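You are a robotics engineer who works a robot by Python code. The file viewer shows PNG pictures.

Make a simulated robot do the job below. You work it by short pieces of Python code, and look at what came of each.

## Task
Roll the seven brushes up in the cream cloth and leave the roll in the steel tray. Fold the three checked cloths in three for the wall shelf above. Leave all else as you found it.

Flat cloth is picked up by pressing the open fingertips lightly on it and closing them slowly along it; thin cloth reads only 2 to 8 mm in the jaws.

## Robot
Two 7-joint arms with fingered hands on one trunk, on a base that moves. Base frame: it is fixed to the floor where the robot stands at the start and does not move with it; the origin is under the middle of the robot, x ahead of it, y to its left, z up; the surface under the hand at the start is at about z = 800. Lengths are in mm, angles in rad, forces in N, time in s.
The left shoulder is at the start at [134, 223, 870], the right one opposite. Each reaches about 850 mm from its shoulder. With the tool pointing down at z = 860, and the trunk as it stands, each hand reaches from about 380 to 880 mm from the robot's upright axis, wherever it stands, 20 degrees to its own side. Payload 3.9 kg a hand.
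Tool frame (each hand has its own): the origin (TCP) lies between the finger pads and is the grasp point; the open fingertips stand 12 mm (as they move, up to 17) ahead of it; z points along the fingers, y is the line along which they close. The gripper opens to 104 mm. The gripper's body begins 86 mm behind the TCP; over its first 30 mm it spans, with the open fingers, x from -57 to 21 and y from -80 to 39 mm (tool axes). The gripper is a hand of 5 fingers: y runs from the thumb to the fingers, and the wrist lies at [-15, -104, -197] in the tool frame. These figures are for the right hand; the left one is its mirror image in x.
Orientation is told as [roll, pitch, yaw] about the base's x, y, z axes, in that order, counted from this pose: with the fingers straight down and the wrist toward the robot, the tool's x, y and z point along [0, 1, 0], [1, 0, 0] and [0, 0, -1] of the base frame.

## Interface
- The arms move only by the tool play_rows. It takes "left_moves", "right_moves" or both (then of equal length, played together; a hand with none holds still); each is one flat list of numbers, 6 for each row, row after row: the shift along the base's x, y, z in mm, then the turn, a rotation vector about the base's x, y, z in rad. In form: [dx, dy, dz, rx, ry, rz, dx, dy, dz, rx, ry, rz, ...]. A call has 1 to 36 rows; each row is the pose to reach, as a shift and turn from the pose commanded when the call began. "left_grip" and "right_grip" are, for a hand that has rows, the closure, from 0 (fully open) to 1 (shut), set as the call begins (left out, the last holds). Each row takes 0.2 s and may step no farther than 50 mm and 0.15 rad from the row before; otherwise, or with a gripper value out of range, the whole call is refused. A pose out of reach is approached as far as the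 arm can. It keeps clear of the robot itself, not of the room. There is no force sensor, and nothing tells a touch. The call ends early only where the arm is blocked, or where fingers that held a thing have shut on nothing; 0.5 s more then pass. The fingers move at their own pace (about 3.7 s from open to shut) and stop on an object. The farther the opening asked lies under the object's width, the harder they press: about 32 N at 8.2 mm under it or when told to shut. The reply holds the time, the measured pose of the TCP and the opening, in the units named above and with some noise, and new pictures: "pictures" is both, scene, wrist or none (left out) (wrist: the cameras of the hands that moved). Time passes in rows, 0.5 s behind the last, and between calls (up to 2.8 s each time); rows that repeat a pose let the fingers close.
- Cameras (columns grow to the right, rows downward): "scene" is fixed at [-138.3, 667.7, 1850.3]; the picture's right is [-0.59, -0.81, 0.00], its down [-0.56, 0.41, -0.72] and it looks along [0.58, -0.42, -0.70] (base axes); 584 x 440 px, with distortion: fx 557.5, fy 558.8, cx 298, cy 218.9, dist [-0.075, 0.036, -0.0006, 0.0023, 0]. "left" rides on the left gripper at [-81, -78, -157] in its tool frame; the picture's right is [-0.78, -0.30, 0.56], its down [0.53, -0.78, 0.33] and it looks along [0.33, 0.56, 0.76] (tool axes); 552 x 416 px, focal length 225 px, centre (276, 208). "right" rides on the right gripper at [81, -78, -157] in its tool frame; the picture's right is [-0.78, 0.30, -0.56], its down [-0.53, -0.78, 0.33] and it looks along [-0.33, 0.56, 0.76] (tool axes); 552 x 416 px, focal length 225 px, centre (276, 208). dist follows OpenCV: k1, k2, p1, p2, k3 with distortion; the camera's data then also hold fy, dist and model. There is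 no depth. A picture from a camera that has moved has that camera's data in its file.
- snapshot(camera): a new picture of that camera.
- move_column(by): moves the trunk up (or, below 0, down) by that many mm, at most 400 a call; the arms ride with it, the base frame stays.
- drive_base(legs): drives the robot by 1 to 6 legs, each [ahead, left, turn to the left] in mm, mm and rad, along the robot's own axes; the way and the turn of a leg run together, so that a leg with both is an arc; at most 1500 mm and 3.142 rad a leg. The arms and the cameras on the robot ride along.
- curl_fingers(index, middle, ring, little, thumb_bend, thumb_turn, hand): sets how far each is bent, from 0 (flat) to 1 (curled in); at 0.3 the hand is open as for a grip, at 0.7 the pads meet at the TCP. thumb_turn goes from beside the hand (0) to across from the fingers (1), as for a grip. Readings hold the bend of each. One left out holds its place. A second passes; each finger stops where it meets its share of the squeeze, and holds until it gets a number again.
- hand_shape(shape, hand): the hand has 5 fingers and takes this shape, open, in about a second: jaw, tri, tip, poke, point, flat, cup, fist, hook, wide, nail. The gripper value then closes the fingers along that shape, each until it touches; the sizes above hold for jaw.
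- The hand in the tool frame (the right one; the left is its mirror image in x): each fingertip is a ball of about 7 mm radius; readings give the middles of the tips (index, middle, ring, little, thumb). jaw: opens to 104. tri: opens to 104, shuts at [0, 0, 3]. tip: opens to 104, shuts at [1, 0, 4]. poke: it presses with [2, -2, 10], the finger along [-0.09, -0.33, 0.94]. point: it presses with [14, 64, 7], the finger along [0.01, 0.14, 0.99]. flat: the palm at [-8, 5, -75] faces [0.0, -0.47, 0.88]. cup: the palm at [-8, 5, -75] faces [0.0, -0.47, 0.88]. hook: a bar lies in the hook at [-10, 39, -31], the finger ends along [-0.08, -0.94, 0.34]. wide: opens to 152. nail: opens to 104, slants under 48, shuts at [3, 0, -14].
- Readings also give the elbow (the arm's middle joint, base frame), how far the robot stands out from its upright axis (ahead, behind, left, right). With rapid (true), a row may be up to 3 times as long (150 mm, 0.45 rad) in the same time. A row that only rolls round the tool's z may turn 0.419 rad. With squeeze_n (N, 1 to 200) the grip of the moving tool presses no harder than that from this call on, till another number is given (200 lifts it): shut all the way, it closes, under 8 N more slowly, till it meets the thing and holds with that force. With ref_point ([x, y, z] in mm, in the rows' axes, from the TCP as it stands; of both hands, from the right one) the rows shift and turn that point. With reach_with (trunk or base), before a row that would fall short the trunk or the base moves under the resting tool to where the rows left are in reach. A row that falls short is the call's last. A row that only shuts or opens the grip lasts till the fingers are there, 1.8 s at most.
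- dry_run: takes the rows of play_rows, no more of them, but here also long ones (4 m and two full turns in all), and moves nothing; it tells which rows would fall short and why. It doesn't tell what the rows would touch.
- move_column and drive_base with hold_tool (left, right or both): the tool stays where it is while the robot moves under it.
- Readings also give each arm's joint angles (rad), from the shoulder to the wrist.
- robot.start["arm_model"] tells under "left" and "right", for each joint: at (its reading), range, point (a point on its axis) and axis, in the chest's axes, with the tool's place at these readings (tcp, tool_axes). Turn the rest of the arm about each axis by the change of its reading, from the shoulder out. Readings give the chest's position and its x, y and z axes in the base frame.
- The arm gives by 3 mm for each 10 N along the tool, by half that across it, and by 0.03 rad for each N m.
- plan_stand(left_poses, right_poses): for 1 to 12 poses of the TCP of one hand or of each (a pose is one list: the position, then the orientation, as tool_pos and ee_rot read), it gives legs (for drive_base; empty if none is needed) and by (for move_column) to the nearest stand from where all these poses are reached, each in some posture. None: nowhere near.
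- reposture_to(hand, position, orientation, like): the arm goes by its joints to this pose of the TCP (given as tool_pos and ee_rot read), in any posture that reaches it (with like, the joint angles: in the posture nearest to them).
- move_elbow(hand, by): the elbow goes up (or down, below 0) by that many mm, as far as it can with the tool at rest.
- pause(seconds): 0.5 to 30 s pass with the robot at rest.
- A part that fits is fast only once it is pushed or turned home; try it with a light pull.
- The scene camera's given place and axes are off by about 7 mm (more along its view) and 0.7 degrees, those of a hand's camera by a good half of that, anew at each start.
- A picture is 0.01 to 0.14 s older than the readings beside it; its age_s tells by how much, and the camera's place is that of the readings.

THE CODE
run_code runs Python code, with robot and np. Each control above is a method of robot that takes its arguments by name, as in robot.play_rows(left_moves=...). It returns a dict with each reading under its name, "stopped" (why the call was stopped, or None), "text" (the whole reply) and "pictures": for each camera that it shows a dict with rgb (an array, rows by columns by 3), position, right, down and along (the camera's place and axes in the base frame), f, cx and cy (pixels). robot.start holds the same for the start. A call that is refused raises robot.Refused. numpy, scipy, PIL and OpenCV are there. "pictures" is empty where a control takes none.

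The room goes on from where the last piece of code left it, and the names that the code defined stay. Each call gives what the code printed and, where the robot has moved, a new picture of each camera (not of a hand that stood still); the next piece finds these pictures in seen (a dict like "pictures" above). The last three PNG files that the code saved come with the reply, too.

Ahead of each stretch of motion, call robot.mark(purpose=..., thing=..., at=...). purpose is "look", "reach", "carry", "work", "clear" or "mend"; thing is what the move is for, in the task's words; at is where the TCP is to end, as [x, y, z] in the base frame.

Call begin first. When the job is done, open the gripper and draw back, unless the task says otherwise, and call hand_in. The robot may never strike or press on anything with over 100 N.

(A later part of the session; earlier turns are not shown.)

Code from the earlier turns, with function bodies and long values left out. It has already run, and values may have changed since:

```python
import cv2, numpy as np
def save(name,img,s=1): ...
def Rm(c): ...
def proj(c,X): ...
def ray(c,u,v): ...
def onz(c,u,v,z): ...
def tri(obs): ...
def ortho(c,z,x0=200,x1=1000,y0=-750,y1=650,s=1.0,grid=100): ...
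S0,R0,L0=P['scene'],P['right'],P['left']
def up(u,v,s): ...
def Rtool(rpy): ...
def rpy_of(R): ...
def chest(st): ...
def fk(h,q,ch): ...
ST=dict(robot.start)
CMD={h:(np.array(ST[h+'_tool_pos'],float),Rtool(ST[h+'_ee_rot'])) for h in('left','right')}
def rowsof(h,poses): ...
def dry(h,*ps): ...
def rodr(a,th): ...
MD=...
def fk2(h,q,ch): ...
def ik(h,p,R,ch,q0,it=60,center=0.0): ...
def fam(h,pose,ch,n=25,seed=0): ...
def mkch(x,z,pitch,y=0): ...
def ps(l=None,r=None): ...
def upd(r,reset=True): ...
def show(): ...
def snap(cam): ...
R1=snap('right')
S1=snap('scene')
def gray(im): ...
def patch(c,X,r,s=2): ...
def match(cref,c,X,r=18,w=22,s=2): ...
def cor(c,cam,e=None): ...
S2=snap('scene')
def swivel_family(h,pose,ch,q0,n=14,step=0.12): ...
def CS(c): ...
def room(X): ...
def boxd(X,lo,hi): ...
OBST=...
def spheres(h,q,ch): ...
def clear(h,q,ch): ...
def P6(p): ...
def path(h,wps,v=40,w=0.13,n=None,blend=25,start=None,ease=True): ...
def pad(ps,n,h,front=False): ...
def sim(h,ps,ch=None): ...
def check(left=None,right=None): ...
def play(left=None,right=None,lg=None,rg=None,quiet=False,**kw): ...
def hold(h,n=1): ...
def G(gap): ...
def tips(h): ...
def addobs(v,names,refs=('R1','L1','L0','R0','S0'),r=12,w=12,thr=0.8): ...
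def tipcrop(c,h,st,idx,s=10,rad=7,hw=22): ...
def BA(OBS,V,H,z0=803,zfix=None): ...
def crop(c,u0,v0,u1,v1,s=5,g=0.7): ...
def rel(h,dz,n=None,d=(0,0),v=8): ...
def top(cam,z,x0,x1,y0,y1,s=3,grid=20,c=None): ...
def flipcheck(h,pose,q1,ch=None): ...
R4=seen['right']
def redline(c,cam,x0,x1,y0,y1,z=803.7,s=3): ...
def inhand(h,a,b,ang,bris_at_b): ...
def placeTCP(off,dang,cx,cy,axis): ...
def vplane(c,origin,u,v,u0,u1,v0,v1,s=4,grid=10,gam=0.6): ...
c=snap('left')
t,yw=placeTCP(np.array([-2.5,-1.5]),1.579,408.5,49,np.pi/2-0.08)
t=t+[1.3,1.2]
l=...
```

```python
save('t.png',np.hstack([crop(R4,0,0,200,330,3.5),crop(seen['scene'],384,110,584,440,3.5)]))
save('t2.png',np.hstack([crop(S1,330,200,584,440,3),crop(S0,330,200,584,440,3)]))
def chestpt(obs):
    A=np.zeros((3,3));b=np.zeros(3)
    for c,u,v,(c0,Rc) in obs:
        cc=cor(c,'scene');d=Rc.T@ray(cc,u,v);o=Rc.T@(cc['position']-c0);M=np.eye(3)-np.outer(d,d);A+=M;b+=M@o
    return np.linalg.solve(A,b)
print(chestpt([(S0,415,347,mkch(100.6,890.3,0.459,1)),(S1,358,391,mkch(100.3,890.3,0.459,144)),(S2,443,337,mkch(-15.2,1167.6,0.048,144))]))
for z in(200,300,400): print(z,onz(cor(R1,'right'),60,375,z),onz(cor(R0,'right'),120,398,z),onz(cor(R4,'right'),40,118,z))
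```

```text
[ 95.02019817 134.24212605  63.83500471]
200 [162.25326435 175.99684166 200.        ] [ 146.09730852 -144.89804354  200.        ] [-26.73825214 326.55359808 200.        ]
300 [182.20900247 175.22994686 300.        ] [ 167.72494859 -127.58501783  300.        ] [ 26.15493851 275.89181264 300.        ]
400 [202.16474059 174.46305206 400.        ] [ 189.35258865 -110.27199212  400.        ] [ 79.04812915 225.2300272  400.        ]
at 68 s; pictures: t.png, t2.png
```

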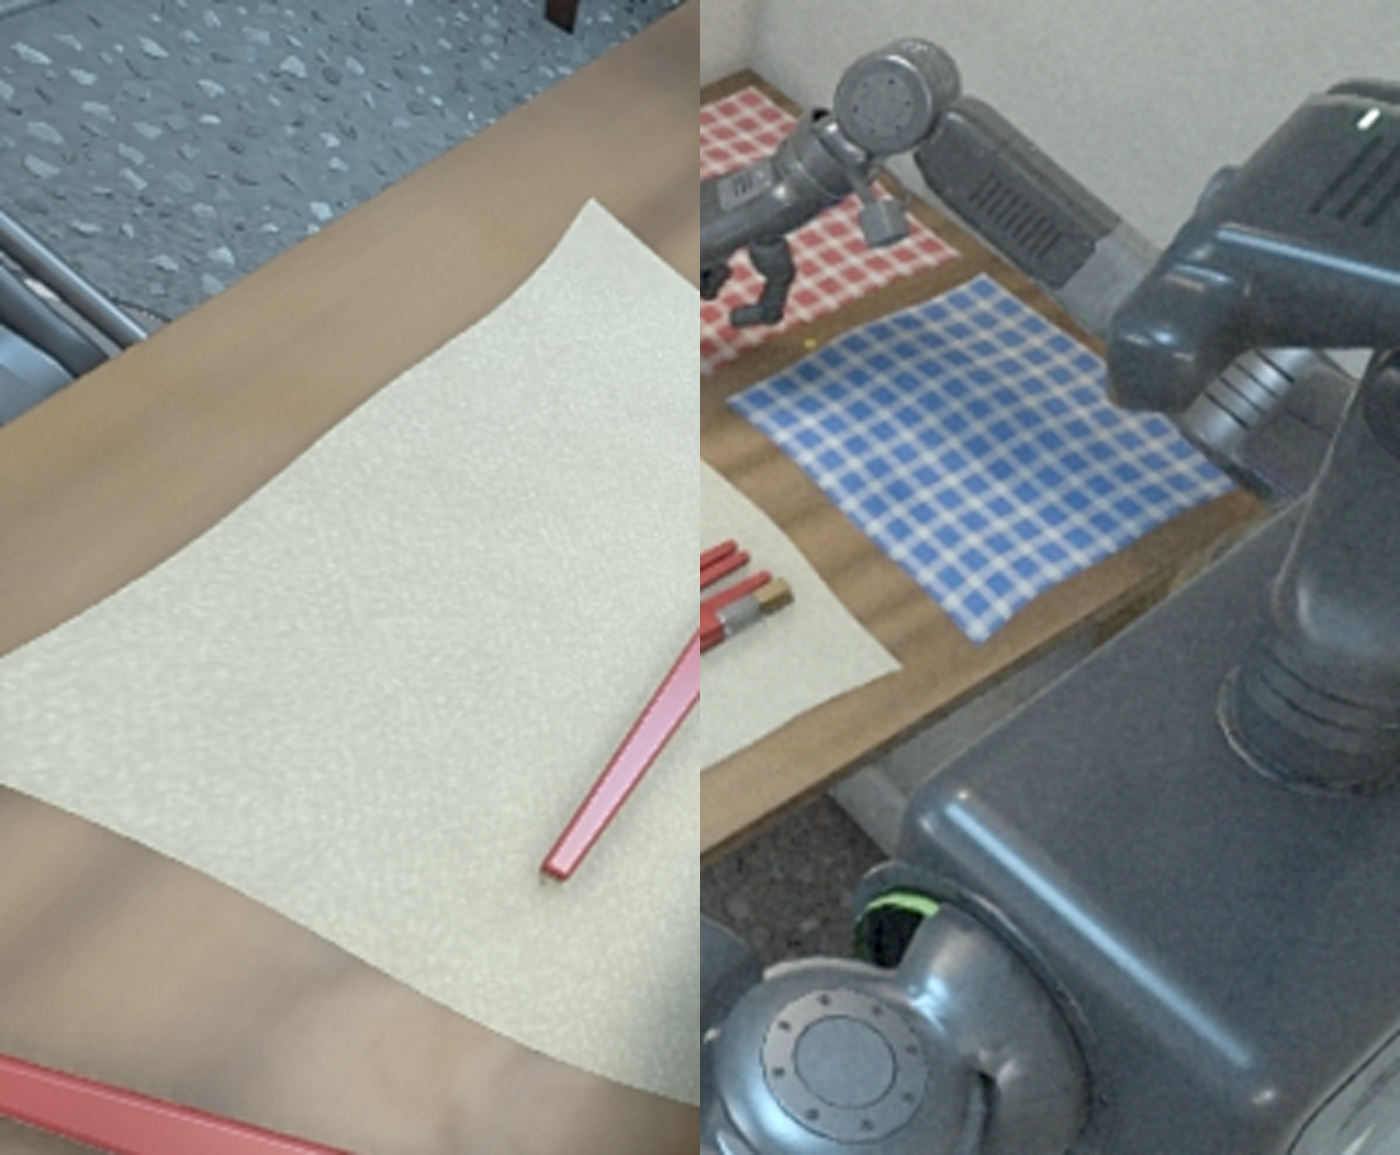

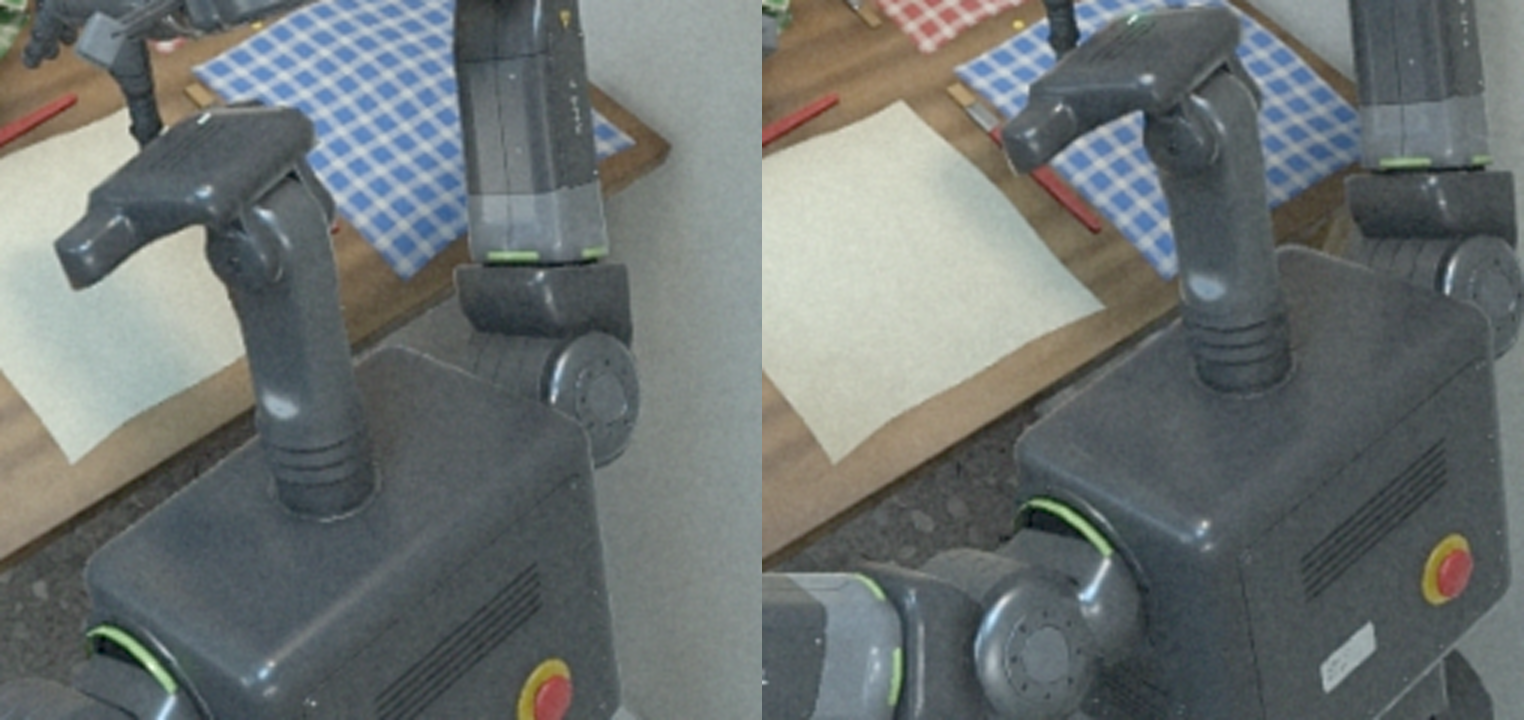

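```python
for z in(0,100,200,300): print(z,[onz(cor(R4,'right'),u,v,z).round().tolist() for u,v in((0,61),(46,94))],[onz(cor(R1,'right'),u,v,z).round().tolist() for u,v in((0,349),(110,402))],[onz(cor(R0,'right'),u,v,z).round().tolist() for u,v in((135,405),(160,413))])
save('t.png',np.hstack([crop(R1,0,320,200,416,4),crop(R0,0,320,200,416,4)]))
save('t2.png',crop(seen['scene'],120,300,400,440,5))
print(onz(CS(S0),*up(585,1205,3),0))
```

```text
0 [[-346.0, 564.0, 0.0], [-182.0, 535.0, 0.0]] [[146.0, 368.0, 0.0], [86.0, -13.0, 0.0]] [[94.0, -241.0, 0.0], [88.0, -342.0, -0.0]]
100 [[-273.0, 500.0, 100.0], [-124.0, 474.0, 100.0]] [[164.0, 351.0, 100.0], [109.0, 3.0, 100.0]] [[116.0, -218.0, 100.0], [111.0, -311.0, 100.0]]
200 [[-200.0, 437.0, 200.0], [-66.0, 413.0, 200.0]] [[182.0, 334.0, 200.0], [132.0, 18.0, 200.0]] [[139.0, -196.0, 200.0], [134.0, -280.0, 200.0]]
300 [[-126.0, 373.0, 300.0], [-9.0, 352.0, 300.0]] [[200.0, 317.0, 300.0], [155.0, 34.0, 300.0]] [[161.0, -173.0, 300.0], [157.0, -249.0, 300.0]]
[857.3465925  412.92724072   0.        ]
at 68 s; pictures: t.png, t2.png
```

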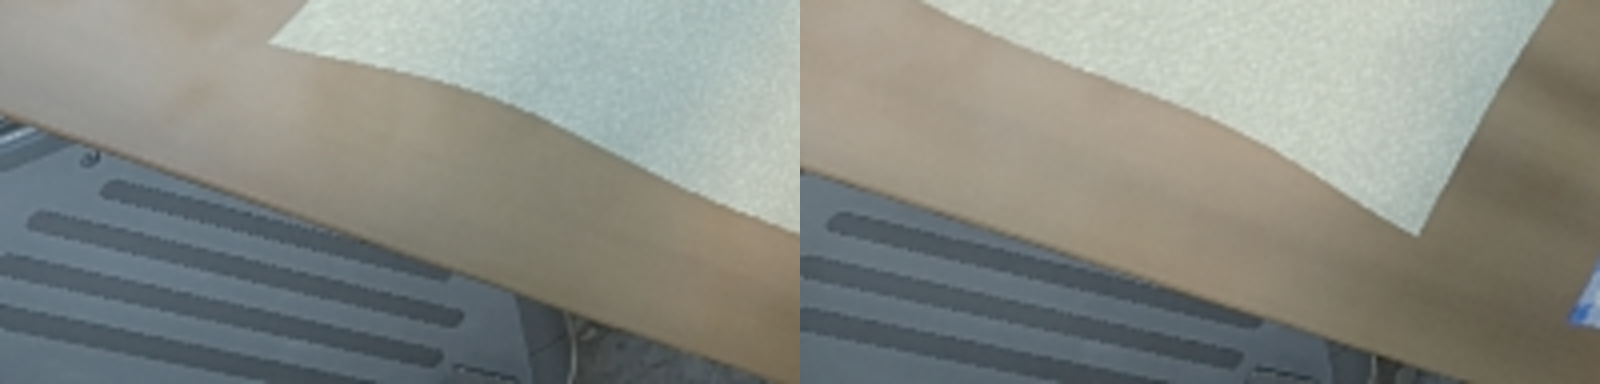

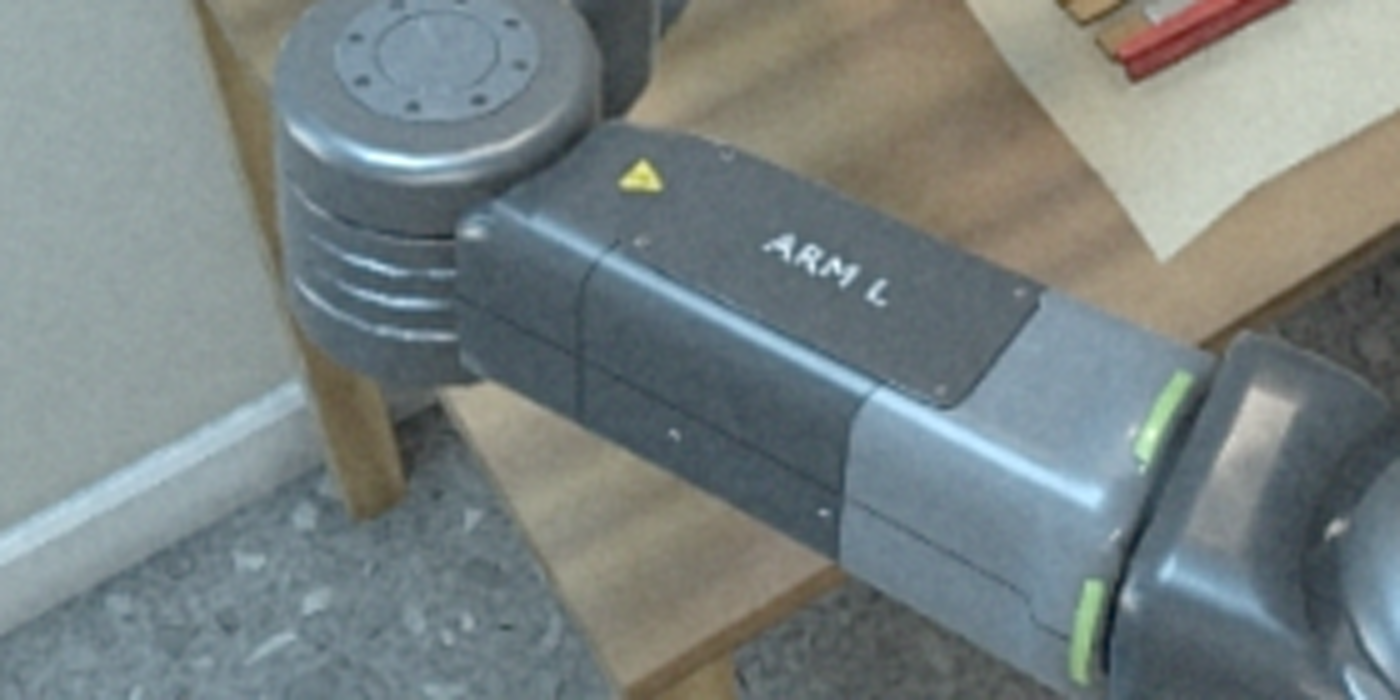

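```python
robot.mark(purpose='reach',thing='brushes',at=[730,195,842])
l=path('left',[[575,195,842,0,0,-0.115]],v=25);rr=path('right',[[575,-135,865,0,0,1.35]],n=len(l)+1)
play(l,rr,lg=G(22),quiet=True)
c0,Rc=chest(ST)
for h in('left','right'): print(h,[clear(h,np.array(ST[h+'_joint angles']),(c0+[dx,0,0],Rc)) for dx in(0,80,160)])
if min(clear(h,np.array(ST[h+'_joint angles']),(c0+[160,0,0],Rc))[0] for h in('left','right'))>15:
    r=robot.drive_base(legs=[[155,0,0]]);upd(r);show()
```

```text
left [(75, 'table', 'knuck'), (50, 'shelf', 'wrist'), (23, 'shelf', 'fore')]
right [(98, 'table', 'knuck'), (98, 'table', 'knuck'), (93, 'back', 'knuck')]
t 71.7 stopped None base [158.6, 145.6, 0.006] chest [144.5, 142.8, 1169.9] pitch 0.048 trav [-281.0, 111.0]
  left [732.2, 197.3, 842.8] [0.003, 0.003, -0.112] gap 21.1 nail q [1.5, 0.39, -1.8, 1.5, 0.83, -1.02, 1.29] el [486.0, 478.0, 1124.0]
  right [734.7, -130.4, 865.6] [0.0, -0.007, 1.354] gap 22.1 nail q [0.99, 0.55, -0.48, 1.0, 1.35, -1.57, -1.23] el [426.0, -241.0, 1012.0]
at 72 s; pictures: scene, right, left
```

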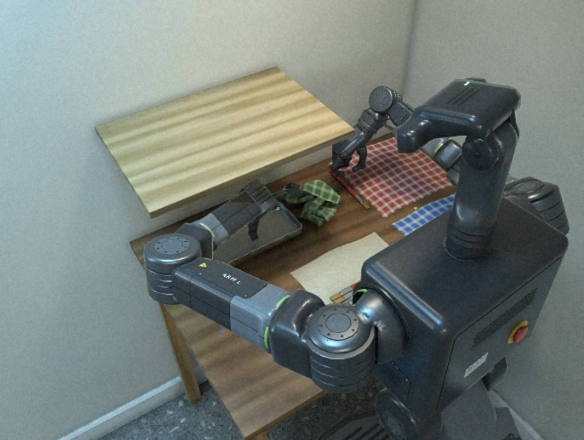

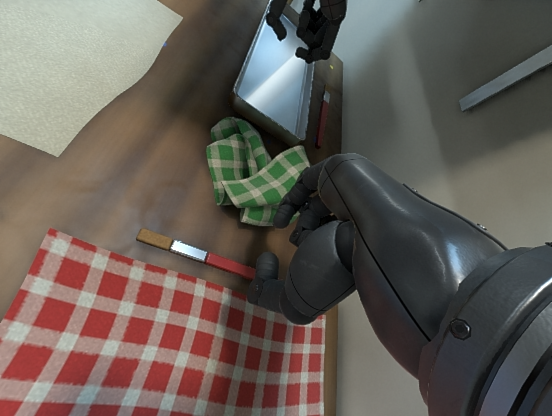

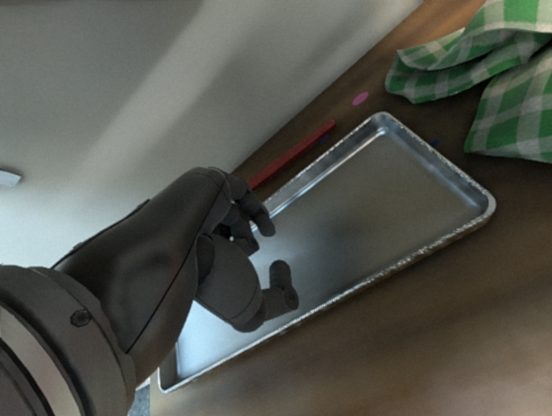

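```python
R5,L5=seen['right'],seen['left']
print('B7',redline(R5,'right',690,850,-152,-125),redline(S2,'scene',720,850,-156,-125),redline(R0,'right',760,850,-152,-120))
print('B4',redline(L5,'left',828,875,70,230),redline(R5,'right',828,875,70,230))
save('r.png',top('right',803.7,580,880,-200,80,3.5,20))
save('l.png',np.vstack([top('left',800,780,930,20,260,4,10),top('left',824,780,830,20,260,4,10)]))
p=np.array(ST['left_tool_pos']);R=Rtool(ST['left_ee_rot'])
save('t.png',np.hstack([vplane(cor(R5,'right'),p+R@[-2,0,0],R[:,1],-R[:,2],-70,80,-10,100,4),vplane(cor(L5,'left'),p+R@[-2,0,0],R[:,1],-R[:,2],-70,80,-10,100,4)]));print(ST['left_fingertips'])
```

```text
B7 (array([ 702.1, -137.3]), array([ 756.1, -142.1]), -0.088) (array([ 721.7, -140.2]), array([ 833. , -150.8]), -0.095) (array([ 759.8, -142.2]), array([ 837.1, -148.1]), -0.077)
B4 (array([839.8,  88.4]), array([855.3, 216.8]), 1.451) (array([838.5,  93. ]), array([852.1, 217.6]), 1.462)
[[-2.3, 18.7, -13.2], [8.3, -3.6, -48.4], [25.9, -6.4, -55.3], [36.1, -7.3, -62.6], [-2.0, -19.9, -15.3]]
at 72 s; pictures: r.png, l.png, t.png
```

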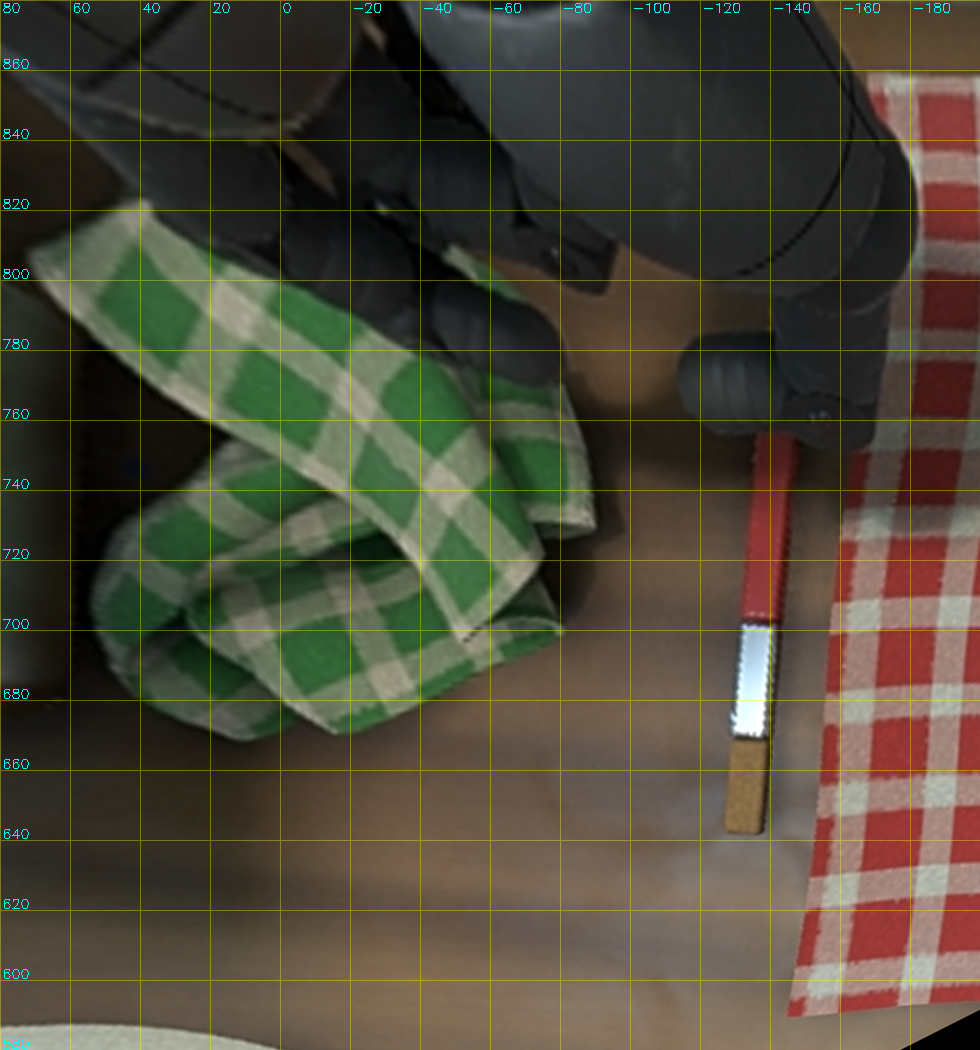

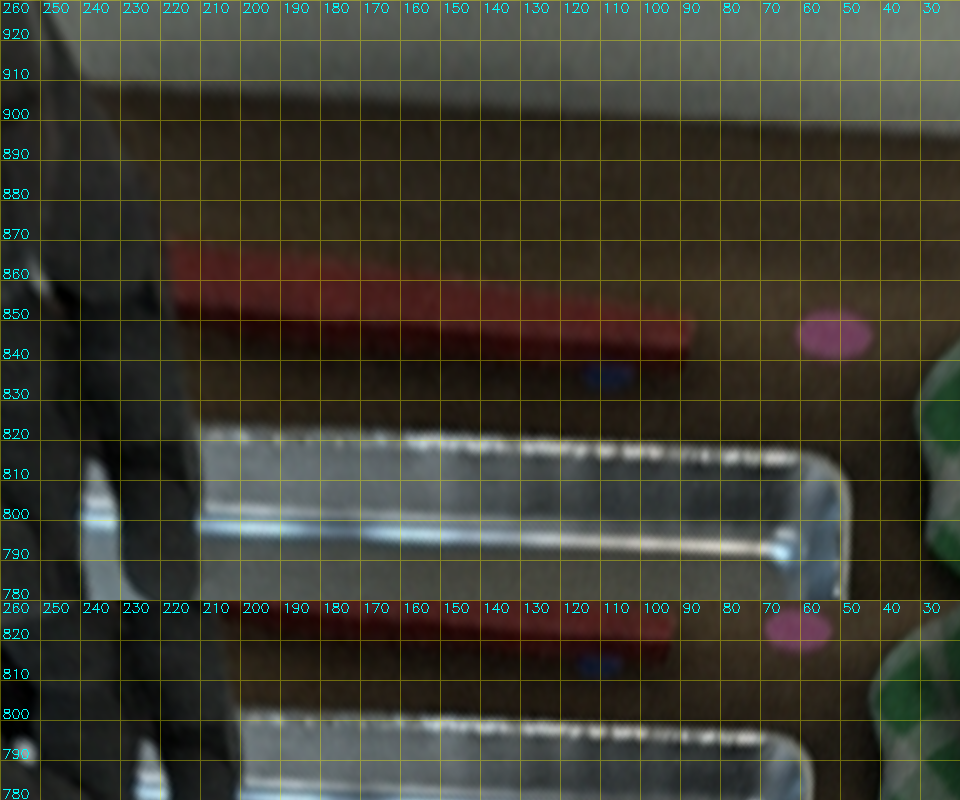

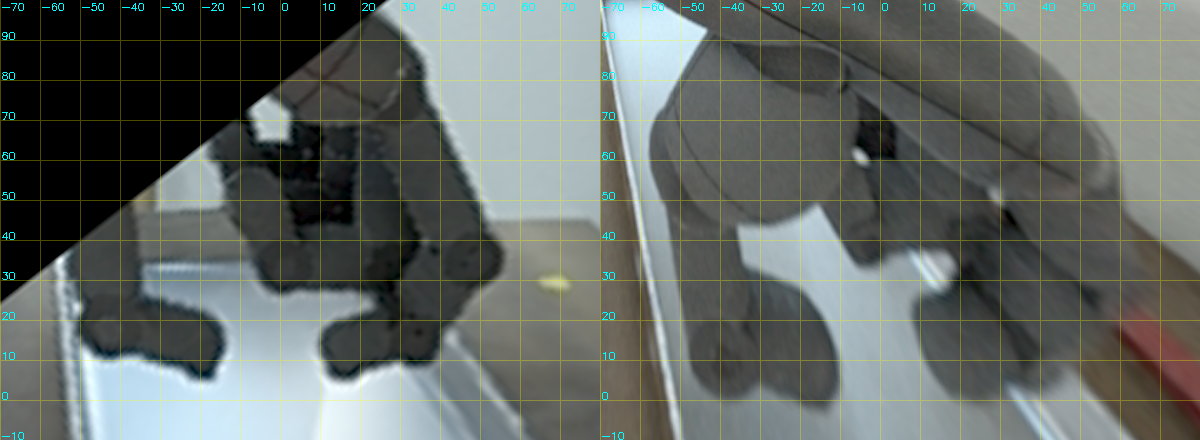

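```python
robot.mark(purpose='reach',thing='brushes',at=[851,188,850])
play(path('left',[[745,195,852,0,0,-0.115]],n=1),quiet=True)
keep=dict(CMD);r=robot.hand_shape(shape='tip',hand='left');upd(r,reset=False)
l=hold('left',4)+path('left',[[815,189,852,0,0,-0.115]],n=10)
rr=path('right',[[734,-137.5,835,0,0,1.483],[734,-137.5,812,0,0,1.483],[734,-137.5,793.5,0,0,1.483]],v=[15,10,7],n=14)
if check(l,rr): play(l,rr,lg=G(22))
print(ST['left_fingertips'],tips('right')[[0,4]].round(1))
c=snap('left');c2=snap('right');p=np.array(ST['left_tool_pos']);R=Rtool(ST['left_ee_rot'])
save('t.png',np.hstack([vplane(cor(c2,'right'),p+R@[-2,0,0],R[:,1],-R[:,2],-70,80,-20,100,4),vplane(cor(c,'left'),p+R@[-2,0,0],R[:,1],-R[:,2],-70,80,-20,100,4)]))
```

```text
left 14 {'clear': (2, 'shelf', 'fore'), 'err': np.float64(0.3), 'margin': np.float64(0.62), 'q': [1.49, 0.22, -1.75, 1.06, 1.03, -0.89, 0.97], 'el': [502.0, 421.0, 1122.0]}
right 14 {'clear': (29, 'table', 'knuck'), 'err': np.float64(0.4), 'margin': np.float64(0.41), 'q': [1.0, 0.48, -0.53, 0.73, 1.34, -1.54, -1.53], 'el': [438.0, -220.0, 1006.0]}
['every row is in reach']
t 76.7 stopped None base [158.6, 145.6, 0.006] chest [145.3, 142.7, 1169.2] pitch 0.049 trav [-281.0, 111.0]
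  left [815.1, 188.5, 851.4] [0.0, 0.0, -0.112] gap 24.6 tip q [1.5, 0.22, -1.76, 1.06, 1.02, -0.89, 0.99] el [501.0, 422.0, 1121.0]
  right [734.1, -137.5, 793.5] [-0.003, 0.003, 1.482] gap 22.1 nail q [0.99, 0.48, -0.52, 0.74, 1.33, -1.53, -1.53] el [435.0, -219.0, 1004.0]
[[-0.4, 17.3, 4.2], [8.6, -3.8, -47.0], [24.7, -7.3, -54.4], [35.3, -8.3, -62.3], [-0.3, -18.5, 2.9]] [[ 732.8 -119.   806.8]
 [ 730.  -156.2  808.6]]
at 77 s; pictures: scene, right, left, t.png
```

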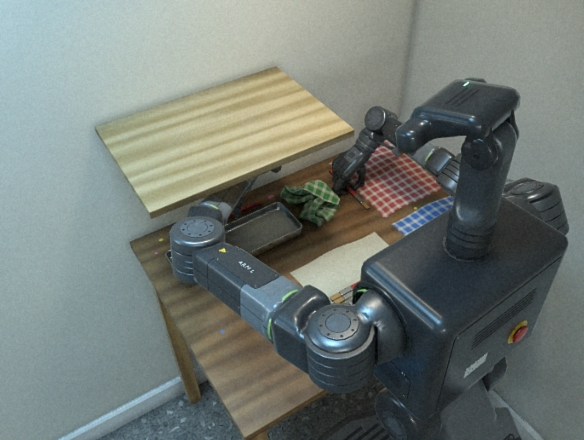

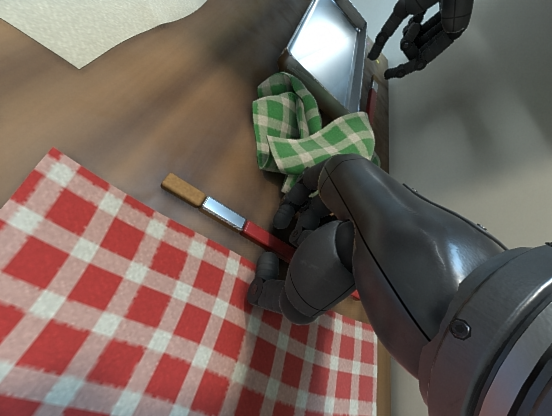

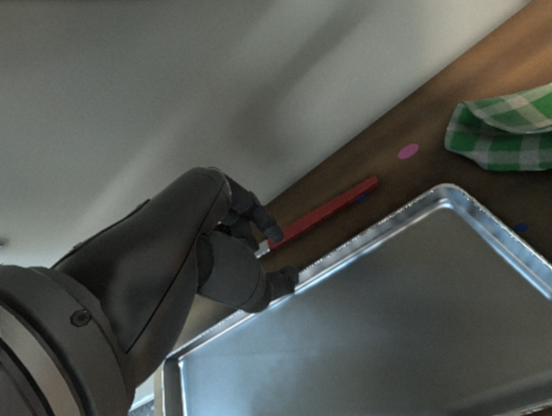

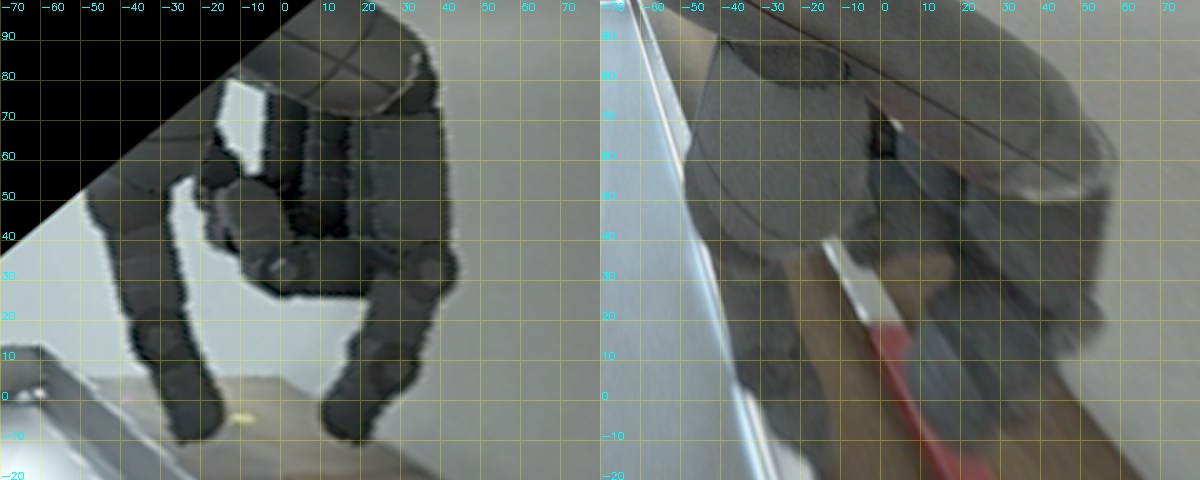

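```python
l=path('left',[[846,187,840,0,0,-0.115],[851.3,186,826,0,0,-0.115],[851.3,186,810.5,0,0,-0.115]],v=[20,12,7])
q=np.array(ST['left_joint angles'])
for p,R in l:
    q,e,J=ik('left',p,R,chest(ST),q);print(p.round(),clear('left',q,chest(ST)),J[3].round(),J[5].round())
if check(l):
    play(l);print(tips('left')[[0,4]].round(1))
```

```text
[824. 188. 849.] (4, 'shelf', 'fore') [ 504.  412. 1119.] [ 722.  215. 1046.]
[840. 187. 842.] (11, 'shelf', 'fore') [ 505.  394. 1112.] [ 738.  214. 1040.]
[848. 187. 834.] (5, 'back', 'knuck') [ 504.  381. 1105.] [ 746.  213. 1032.]
[851. 186. 825.] (2, 'back', 'knuck') [ 504.  373. 1099.] [ 749.  213. 1022.]
[851. 186. 819.] (2, 'back', 'knuck') [ 503.  371. 1096.] [ 749.  213. 1017.]
[851. 186. 813.] (2, 'back', 'knuck') [ 502.  368. 1092.] [ 749.  213. 1011.]
[851. 186. 810.] (2, 'back', 'knuck') [ 502.  367. 1091.] [ 749.  213. 1008.]
left 7 {'clear': (2, 'back', 'knuck'), 'err': np.float64(0.1), 'margin': np.float64(0.46), 'q': [1.4, 0.06, -1.74, 0.67, 1.13, -0.76, 0.75], 'el': [502.0, 367.0, 1091.0]}
['every row is in reach']
t 78.7 stopped None base [158.6, 145.6, 0.006] chest [144.6, 142.5, 1169.2] pitch 0.048 trav [-281.0, 111.0]
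  left [851.6, 185.6, 812.1] [0.0, -0.002, -0.113] gap 23.4 tip q [1.39, 0.05, -1.71, 0.67, 1.11, -0.76, 0.75] el [500.0, 368.0, 1088.0]
  right [734.0, -137.6, 793.3] [-0.003, 0.003, 1.482] gap 22.1 nail q [0.99, 0.48, -0.52, 0.74, 1.33, -1.53, -1.53] el [435.0, -218.0, 1005.0]
[[868.8 181.8 807.6]
 [833.2 187.4 809.2]]
at 79 s; pictures: scene, left
```

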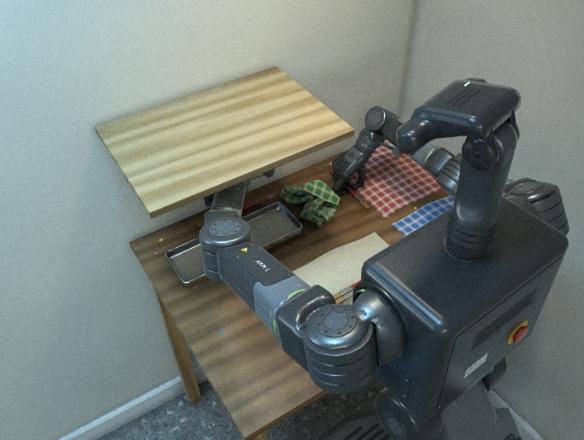

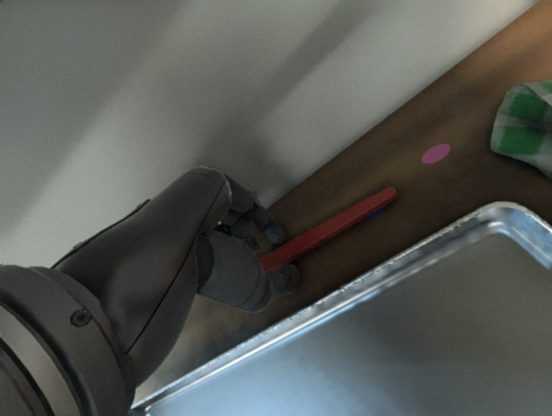

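```python
play(rel('left',-1.5,n=1),quiet=True)
play(hold('left'),hold('right'),lg=1,rg=1,squeeze_n=5)
print(tips('left')[[0,4]].round(1),tips('right')[[0,4]].round(1))
robot.mark(purpose='carry',thing='brushes',at=[850,186,846])
play(rel('left',37,d=(-2,0)),rel('right',40))
```

```text
t 81.0 stopped None base [158.6, 145.6, 0.006] chest [144.8, 142.3, 1169.2] pitch 0.048 trav [-281.0, 111.0]
  left [853.6, 184.8, 812.7] [-0.002, -0.009, -0.112] gap 7.7 tip q [1.39, 0.05, -1.71, 0.66, 1.1, -0.76, 0.75] el [500.0, 367.0, 1088.0]
  right [734.3, -137.6, 793.5] [-0.003, 0.002, 1.482] gap 6.4 nail q [0.99, 0.48, -0.52, 0.74, 1.33, -1.53, -1.53] el [435.0, -218.0, 1005.0]
[[866.7 183.4 807.3]
 [842.  186.3 810. ]] [[ 731.1 -128.   806.9]
 [ 729.7 -150.4  808.7]]
t 82.5 stopped None base [158.6, 145.6, 0.006] chest [145.5, 142.4, 1169.2] pitch 0.049 trav [-281.0, 111.0]
  left [849.6, 185.8, 846.2] [0.0, -0.002, -0.112] gap 7.7 tip q [1.45, 0.1, -1.69, 0.78, 1.1, -0.84, 0.79] el [503.0, 385.0, 1107.0]
  right [734.2, -137.6, 833.1] [-0.003, 0.003, 1.48] gap 6.1 nail q [1.01, 0.51, -0.5, 0.84, 1.34, -1.6, -1.44] el [434.0, -228.0, 1012.0]
at 83 s; pictures: scene, right, left
```

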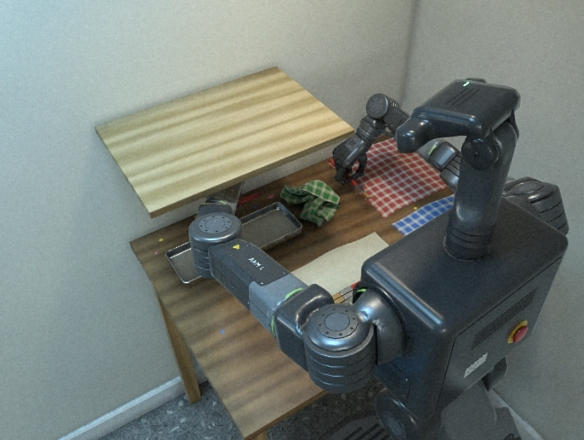

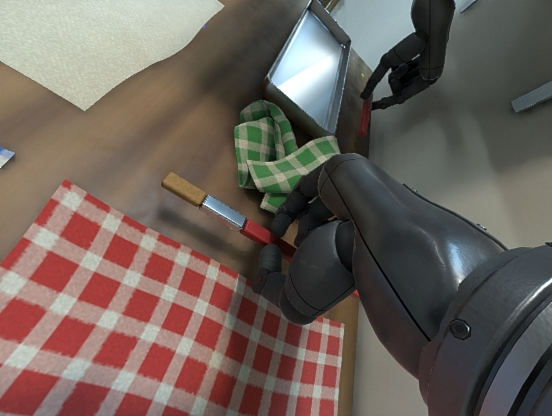

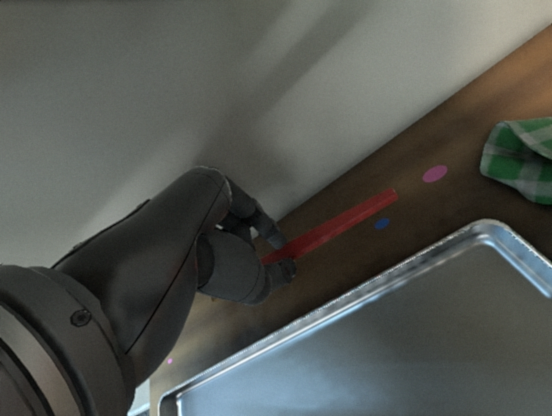

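```python
X,e=tri([(cor(seen['left'],'left'),394,193),(cor(seen['right'],'right'),365,134)]);print('B4 end',X.round(1),e)
c0,Rc=chest(ST)
QL=np.array([1.39,0.07,-1.87,1.71,0.63,-1.37,1.75]);QR=np.array([0.33,0.36,-0.7,2.12,-0.01,-1.65,0.82]);QRh=np.array([1.3,0.63,-1.7,2.13,0.55,-1.41,1.6])
def seqsim(h,poses,ch,q):
    o=[]
    for pose in poses:
        q,e,J=ik(h,np.array(pose[:3],float),Rtool(pose[3:]),ch,q,it=80);rg=MD[h]['rg'];m=np.minimum(q-rg[:,0],rg[:,1]-q)
        cl=min((boxd(room([s[0]]),*OBST[k])[0]-s[1]) for s in spheres(h,q,ch) for k in('side','shelf'))
        o.append('%s%d:%.2f/%d'%('X' if e>3 else '',m.argmin()+1,m.min(),cl))
    return ' '.join(o)
for bx in(-80,-30,20):
  for by in(90,140):
    chx=(np.array([-15+bx,by,1170.]),Rc);print(bx,by)
    for h,y,q in(('left',110,QL),('right',-10,QR),('right',-10,QRh)):
        print('   ',h,seqsim(h,[[340,y,811,0,0,0],[490,y,825,0,0,0],[450,y,820,0,-0.4,0],[480,y,830,0,0.5,0],[490,y,830,0,0.9,0],[560,y,830,0,0.5,0],[560,y,830,0,0.9,0]],chx,q))
```

```text
B4 end [837.6  89.4 840.2] [[-0.9, -2.6], [-1.1, -0.6]]
-80 90
    left 4:0.54/280 2:0.67/168 3:0.54/248 2:0.47/71 X2:0.00/105 X4:0.00/59 X6:0.49/60
    right 6:0.36/101 6:0.56/147 4:0.63/106 6:0.27/70 X4:0.18/-12 X4:0.00/33 X4:0.23/10
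    right 4:0.40/24 6:0.89/68 4:0.63/41 2:0.73/70 X4:0.15/46 X4:0.19/35 X6:0.43/53
-80 140
    left 6:0.56/271 2:0.53/168 2:0.55/248 2:0.33/71 X6:0.67/177 X2:0.00/87 X6:0.53/86
    right 4:0.36/109 6:0.59/161 4:0.58/122 6:0.28/70 X4:0.00/5 X4:0.00/18 X5:0.00/-64
    right 4:0.36/30 3:0.88/82 4:0.58/50 3:0.74/70 X4:0.00/49 X4:0.00/35 X2:0.00/114
-30 90
    left 4:0.40/233 3:0.71/168 3:0.52/228 2:0.59/71 4:0.19/47 2:0.36/30 X3:0.64/66
    right 4:0.25/92 6:0.46/133 4:0.47/93 6:0.15/70 6:0.10/51 6:0.37/34 X1:0.00/-137
    right 4:0.25/22 4:0.73/50 4:0.47/33 6:0.75/70 6:0.46/51 2:0.64/34 X2:0.28/77
-30 140
    left 6:0.44/225 2:0.58/168 6:0.49/220 2:0.46/71 X2:0.29/39 2:0.15/30 X6:0.38/19
    right 4:0.20/97 6:0.50/144 4:0.42/108 6:0.17/70 6:0.09/51 6:0.37/34 X1:0.00/-81
    right 4:0.20/25 4:0.69/62 4:0.42/40 3:0.77/70 6:0.49/51 3:0.73/34 X4:0.00/95
20 90
    left 4:0.28/186 3:0.69/168 6:0.37/181 2:0.68/71 2:0.48/47 2:0.53/30 X2:0.00/80
    right 4:0.12/84 6:0.38/123 4:0.33/81 6:0.04/70 6:0.00/51 6:0.27/34 6:0.26/50
    right 4:0.12/27 4:0.55/38 4:0.33/32 6:0.70/69 6:0.50/51 6:0.77/34 4:0.33/50
20 140
    left 6:0.31/181 2:0.61/167 6:0.34/173 2:0.55/71 2:0.33/47 2:0.39/30 X2:0.00/54
    right 4:0.06/85 6:0.44/130 4:0.28/94 6:0.08/70 6:0.00/51 6:0.28/34 6:0.21/50
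    right 4:0.06/24 4:0.50/48 4:0.28/34 6:0.76/70 6:0.53/51 3:0.74/34 6:0.46/50
at 83 s; pictures: none, as the robot has not moved
```

```python
robot.mark(purpose='carry',thing='brushes',at=[685,160,846])
r=robot.drive_base(legs=[[-165,-26,0]]);upd(r);show()
cs=snap('scene');cr=snap('right');cl=snap('left')
save('s.png',top('scene',815,360,500,-80,180,4,20,c=cs))
p=np.array(ST['right_tool_pos']);save('r.png',top('right',p[2]+10.5,p[0]-110,p[0]+40,p[1]-30,p[1]+30,5,10,c=cr))
p=np.array(ST['left_tool_pos']);save('l.png',top('left',p[2]-5,p[0]-30,p[0]+30,p[1]-120,p[1]+30,5,10,c=cl))
```

```text
t 84.6 stopped None base [-1.0, 116.4, 0.011] chest [-13.5, 115.2, 1169.2] pitch 0.049 trav [-280.0, 111.0]
  left [690.9, 160.1, 845.2] [0.0, 0.0, -0.11] gap 7.7 tip q [1.45, 0.1, -1.69, 0.78, 1.1, -0.84, 0.78] el [343.0, 357.0, 1106.0]
  right [576.2, -163.6, 833.0] [-0.002, 0.003, 1.483] gap 6.1 nail q [1.01, 0.51, -0.5, 0.84, 1.34, -1.6, -1.44] el [276.0, -255.0, 1013.0]
at 85 s; pictures: scene, right, left, s.png, r.png, l.png
```

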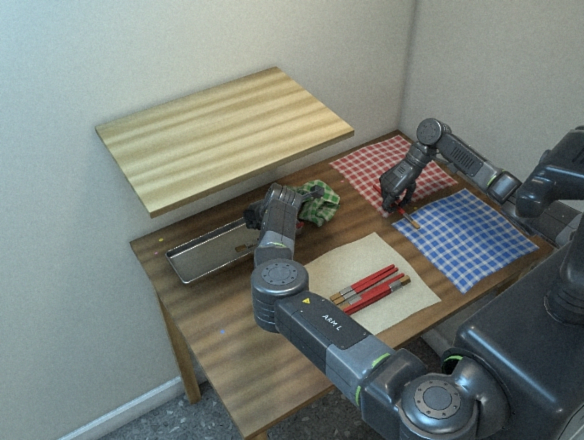

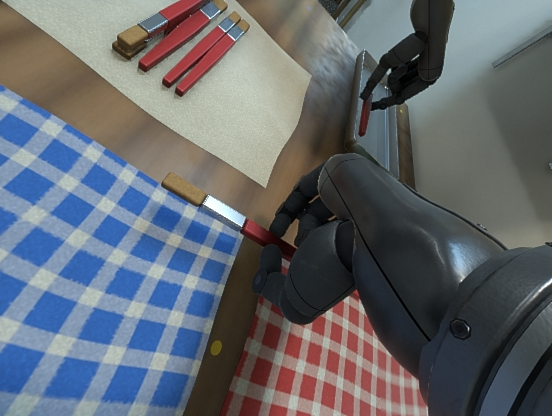

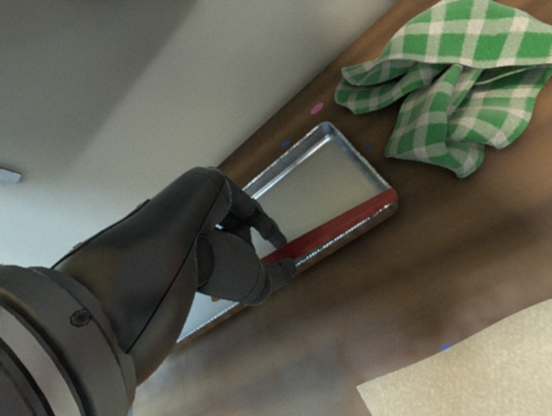

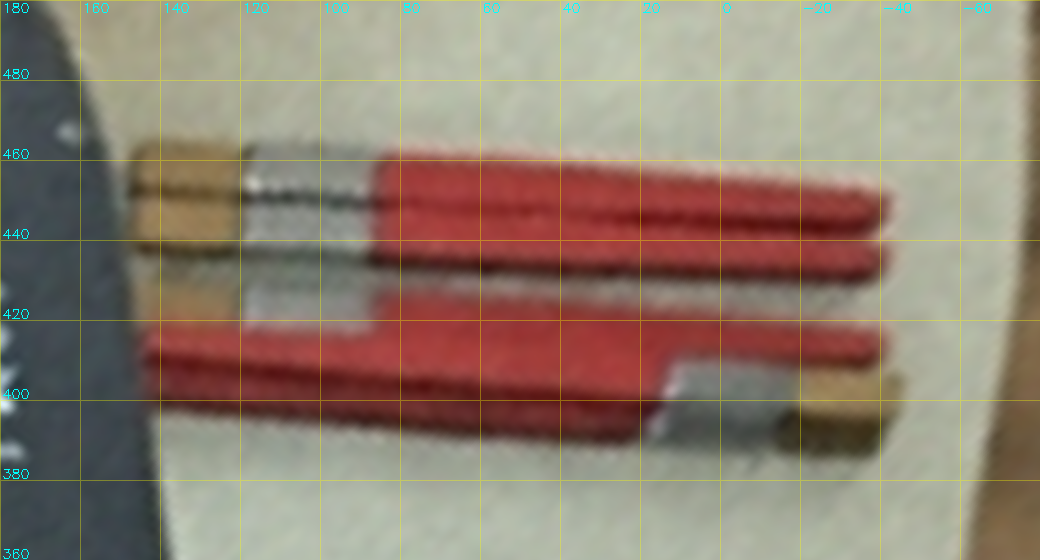

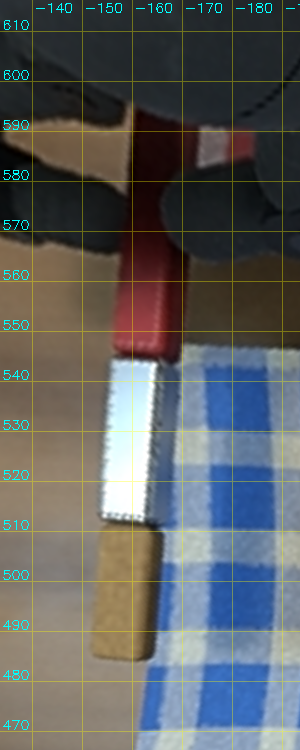

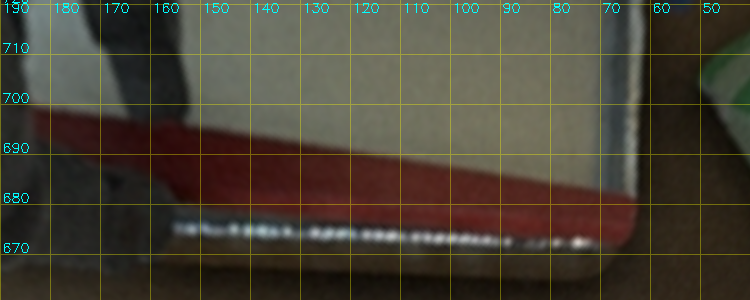

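```python
def check(left=None,right=None,minclear=8):
    a={};ok=True
    if left and right:
        n=max(len(left),len(right));left=pad(left,n,'left');right=pad(right,n,'right')
    for h,ps in(('left',left),('right',right)):
        if ps:
            a[h+'_moves']=rowsof(h,ps[:36]);s=sim(h,ps);print(h,len(ps),s)
            if s['clear'][0]<minclear: ok=False;print('CLEARANCE')
    t=robot.dry_run(**a)['text'];t=[l for l in t.split('\n') if 'fingertips' not in l];print(t)
    return ok and all('short' not in l for l in t)
t,yw=placeTCP(np.array([-1.8,-3.3]),-1.563,421.5,49,np.pi/2-0.08);t=t+[0.6,0]
robot.mark(purpose='carry',thing='brushes',at=[t[0],t[1],812.5])
rr=path('right',[[500,-70,850,0,0,1.05],[440,30,850,0,0,0.25],[t[0],t[1],838,0,0,yw],[t[0],t[1],812.5,0,0,yw]],v=[35,35,25,10])
l=path('left',[[640,200,862,0,0,-0.1],[560,250,862,0,0,-0.09]],v=15)
if check(l,rr):
    play(l,rr,quiet=True)
    robot.mark(purpose='clear',thing='brushes',at=[t[0],t[1],812.5])
    play(None,hold('right'),rg=G(14))
```

```text
left 18 {'clear': (34, 'shelf', 'wrist'), 'err': np.float64(0.4), 'margin': np.float64(0.54), 'q': [1.52, 0.63, -1.76, 1.68, 0.85, -1.02, 1.21], 'el': [294.0, 519.0, 1133.0]}
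right 18 {'clear': (45, 'table', 'elbow'), 'err': np.float64(0.2), 'margin': np.float64(0.21), 'q': [0.41, 0.22, -0.74, 2.04, -0.08, -1.73, 0.84], 'el': [157.0, -166.0, 867.0]}
['every row is in reach']
t 90.9 stopped None base [-0.9, 116.4, 0.011] chest [-15.5, 117.3, 1168.9] pitch 0.048 trav [-280.0, 111.0]
  left [559.2, 250.2, 862.2] [0.0, -0.004, -0.093] gap 8.0 tip q [1.51, 0.63, -1.76, 1.68, 0.83, -1.02, 1.22] el [293.0, 520.0, 1131.0]
  right [423.8, 51.7, 813.0] [-0.002, 0.002, -0.084] gap 14.7 nail q [0.41, 0.24, -0.74, 2.04, -0.07, -1.72, 0.84] el [153.0, -168.0, 868.0]
at 91 s; pictures: scene, right, left
```

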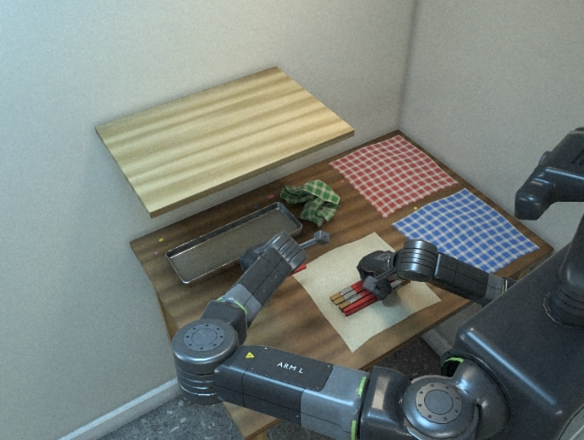

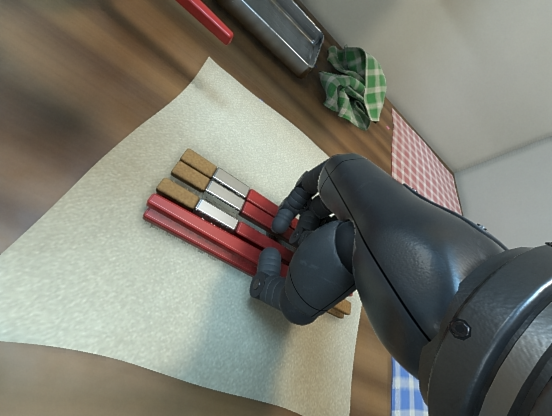

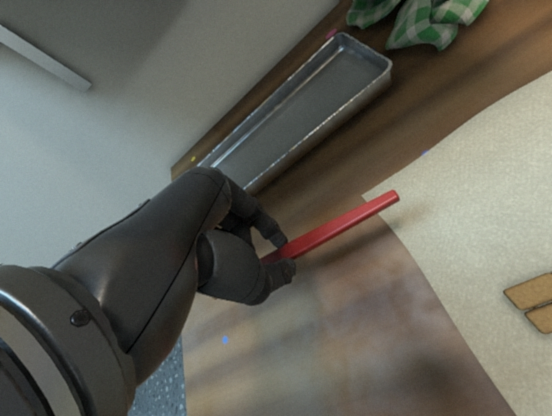

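```python
t,yw=placeTCP(np.array([-2.6,-3.1]),1.559,425,49,np.pi/2-0.08);t=t+[1.2,1.0]
robot.mark(purpose='carry',thing='brushes',at=[t[0],t[1],830.5])
rr=path('right',[[423,48,842,0,0,-0.08],[385,-140,865,0,0,0.1]],v=[20,40])
l=hold('left',3)+path('left',[[t[0]+15,t[1]+30,860,0,0,yw],[t[0],t[1],848,0,0,yw],[t[0],t[1],830.5,0,0,yw]],v=[35,20,9])
if check(l,rr):
    play(l,rr,quiet=True)
    robot.mark(purpose='clear',thing='brushes',at=[t[0],t[1],830.5])
    play(hold('left'),lg=G(17))
```

```text
left 15 {'clear': (66, 'table', 'knuck'), 'err': np.float64(0.1), 'margin': np.float64(0.54), 'q': [1.4, 0.14, -1.79, 1.79, 0.66, -1.44, 1.72], 'el': [339.0, 371.0, 1090.0]}
right 15 {'clear': (5, 'side', 'elbow'), 'err': np.float64(0.4), 'margin': np.float64(0.17), 'q': [0.13, 0.77, -0.16, 2.35, 0.56, -1.52, 0.53], 'el': [68.0, -332.0, 928.0]}
CLEARANCE
['every row is in reach']
at 91 s; pictures: scene
```

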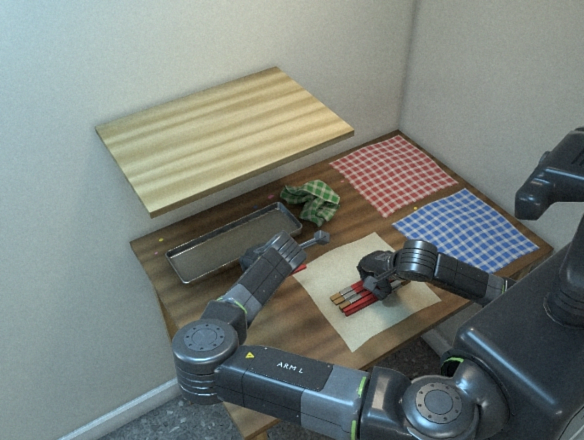

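```python
rr=path('right',[[425,48,842,0,0,-0.08],[485,-125,862,0,0,0.0]],v=[20,40])
if check(l,rr):
    play(l,rr,quiet=True)
    robot.mark(purpose='clear',thing='brushes',at=[t[0],t[1],830.5])
    play(hold('left'),lg=G(17))
```

```text
left 15 {'clear': (66, 'table', 'knuck'), 'err': np.float64(0.1), 'margin': np.float64(0.54), 'q': [1.4, 0.14, -1.79, 1.79, 0.66, -1.44, 1.72], 'el': [339.0, 371.0, 1090.0]}
right 15 {'clear': (46, 'table', 'elbow'), 'err': np.float64(0.3), 'margin': np.float64(0.21), 'q': [0.44, 0.58, -0.32, 2.01, 0.43, -1.56, 0.51], 'el': [153.0, -279.0, 915.0]}
['every row is in reach']
t 97.3 stopped None base [-0.9, 116.4, 0.011] chest [-15.4, 115.3, 1168.5] pitch 0.048 trav [-280.0, 111.0]
  left [427.9, 52.5, 830.7] [0.002, -0.004, -0.064] gap 15.7 tip q [1.4, 0.14, -1.79, 1.79, 0.64, -1.45, 1.73] el [338.0, 372.0, 1087.0]
  right [484.1, -124.7, 862.1] [-0.004, 0.0, -0.004] gap 14.7 nail q [0.44, 0.58, -0.33, 2.02, 0.42, -1.56, 0.51] el [152.0, -278.0, 913.0]
at 97 s; pictures: scene, right, left
```

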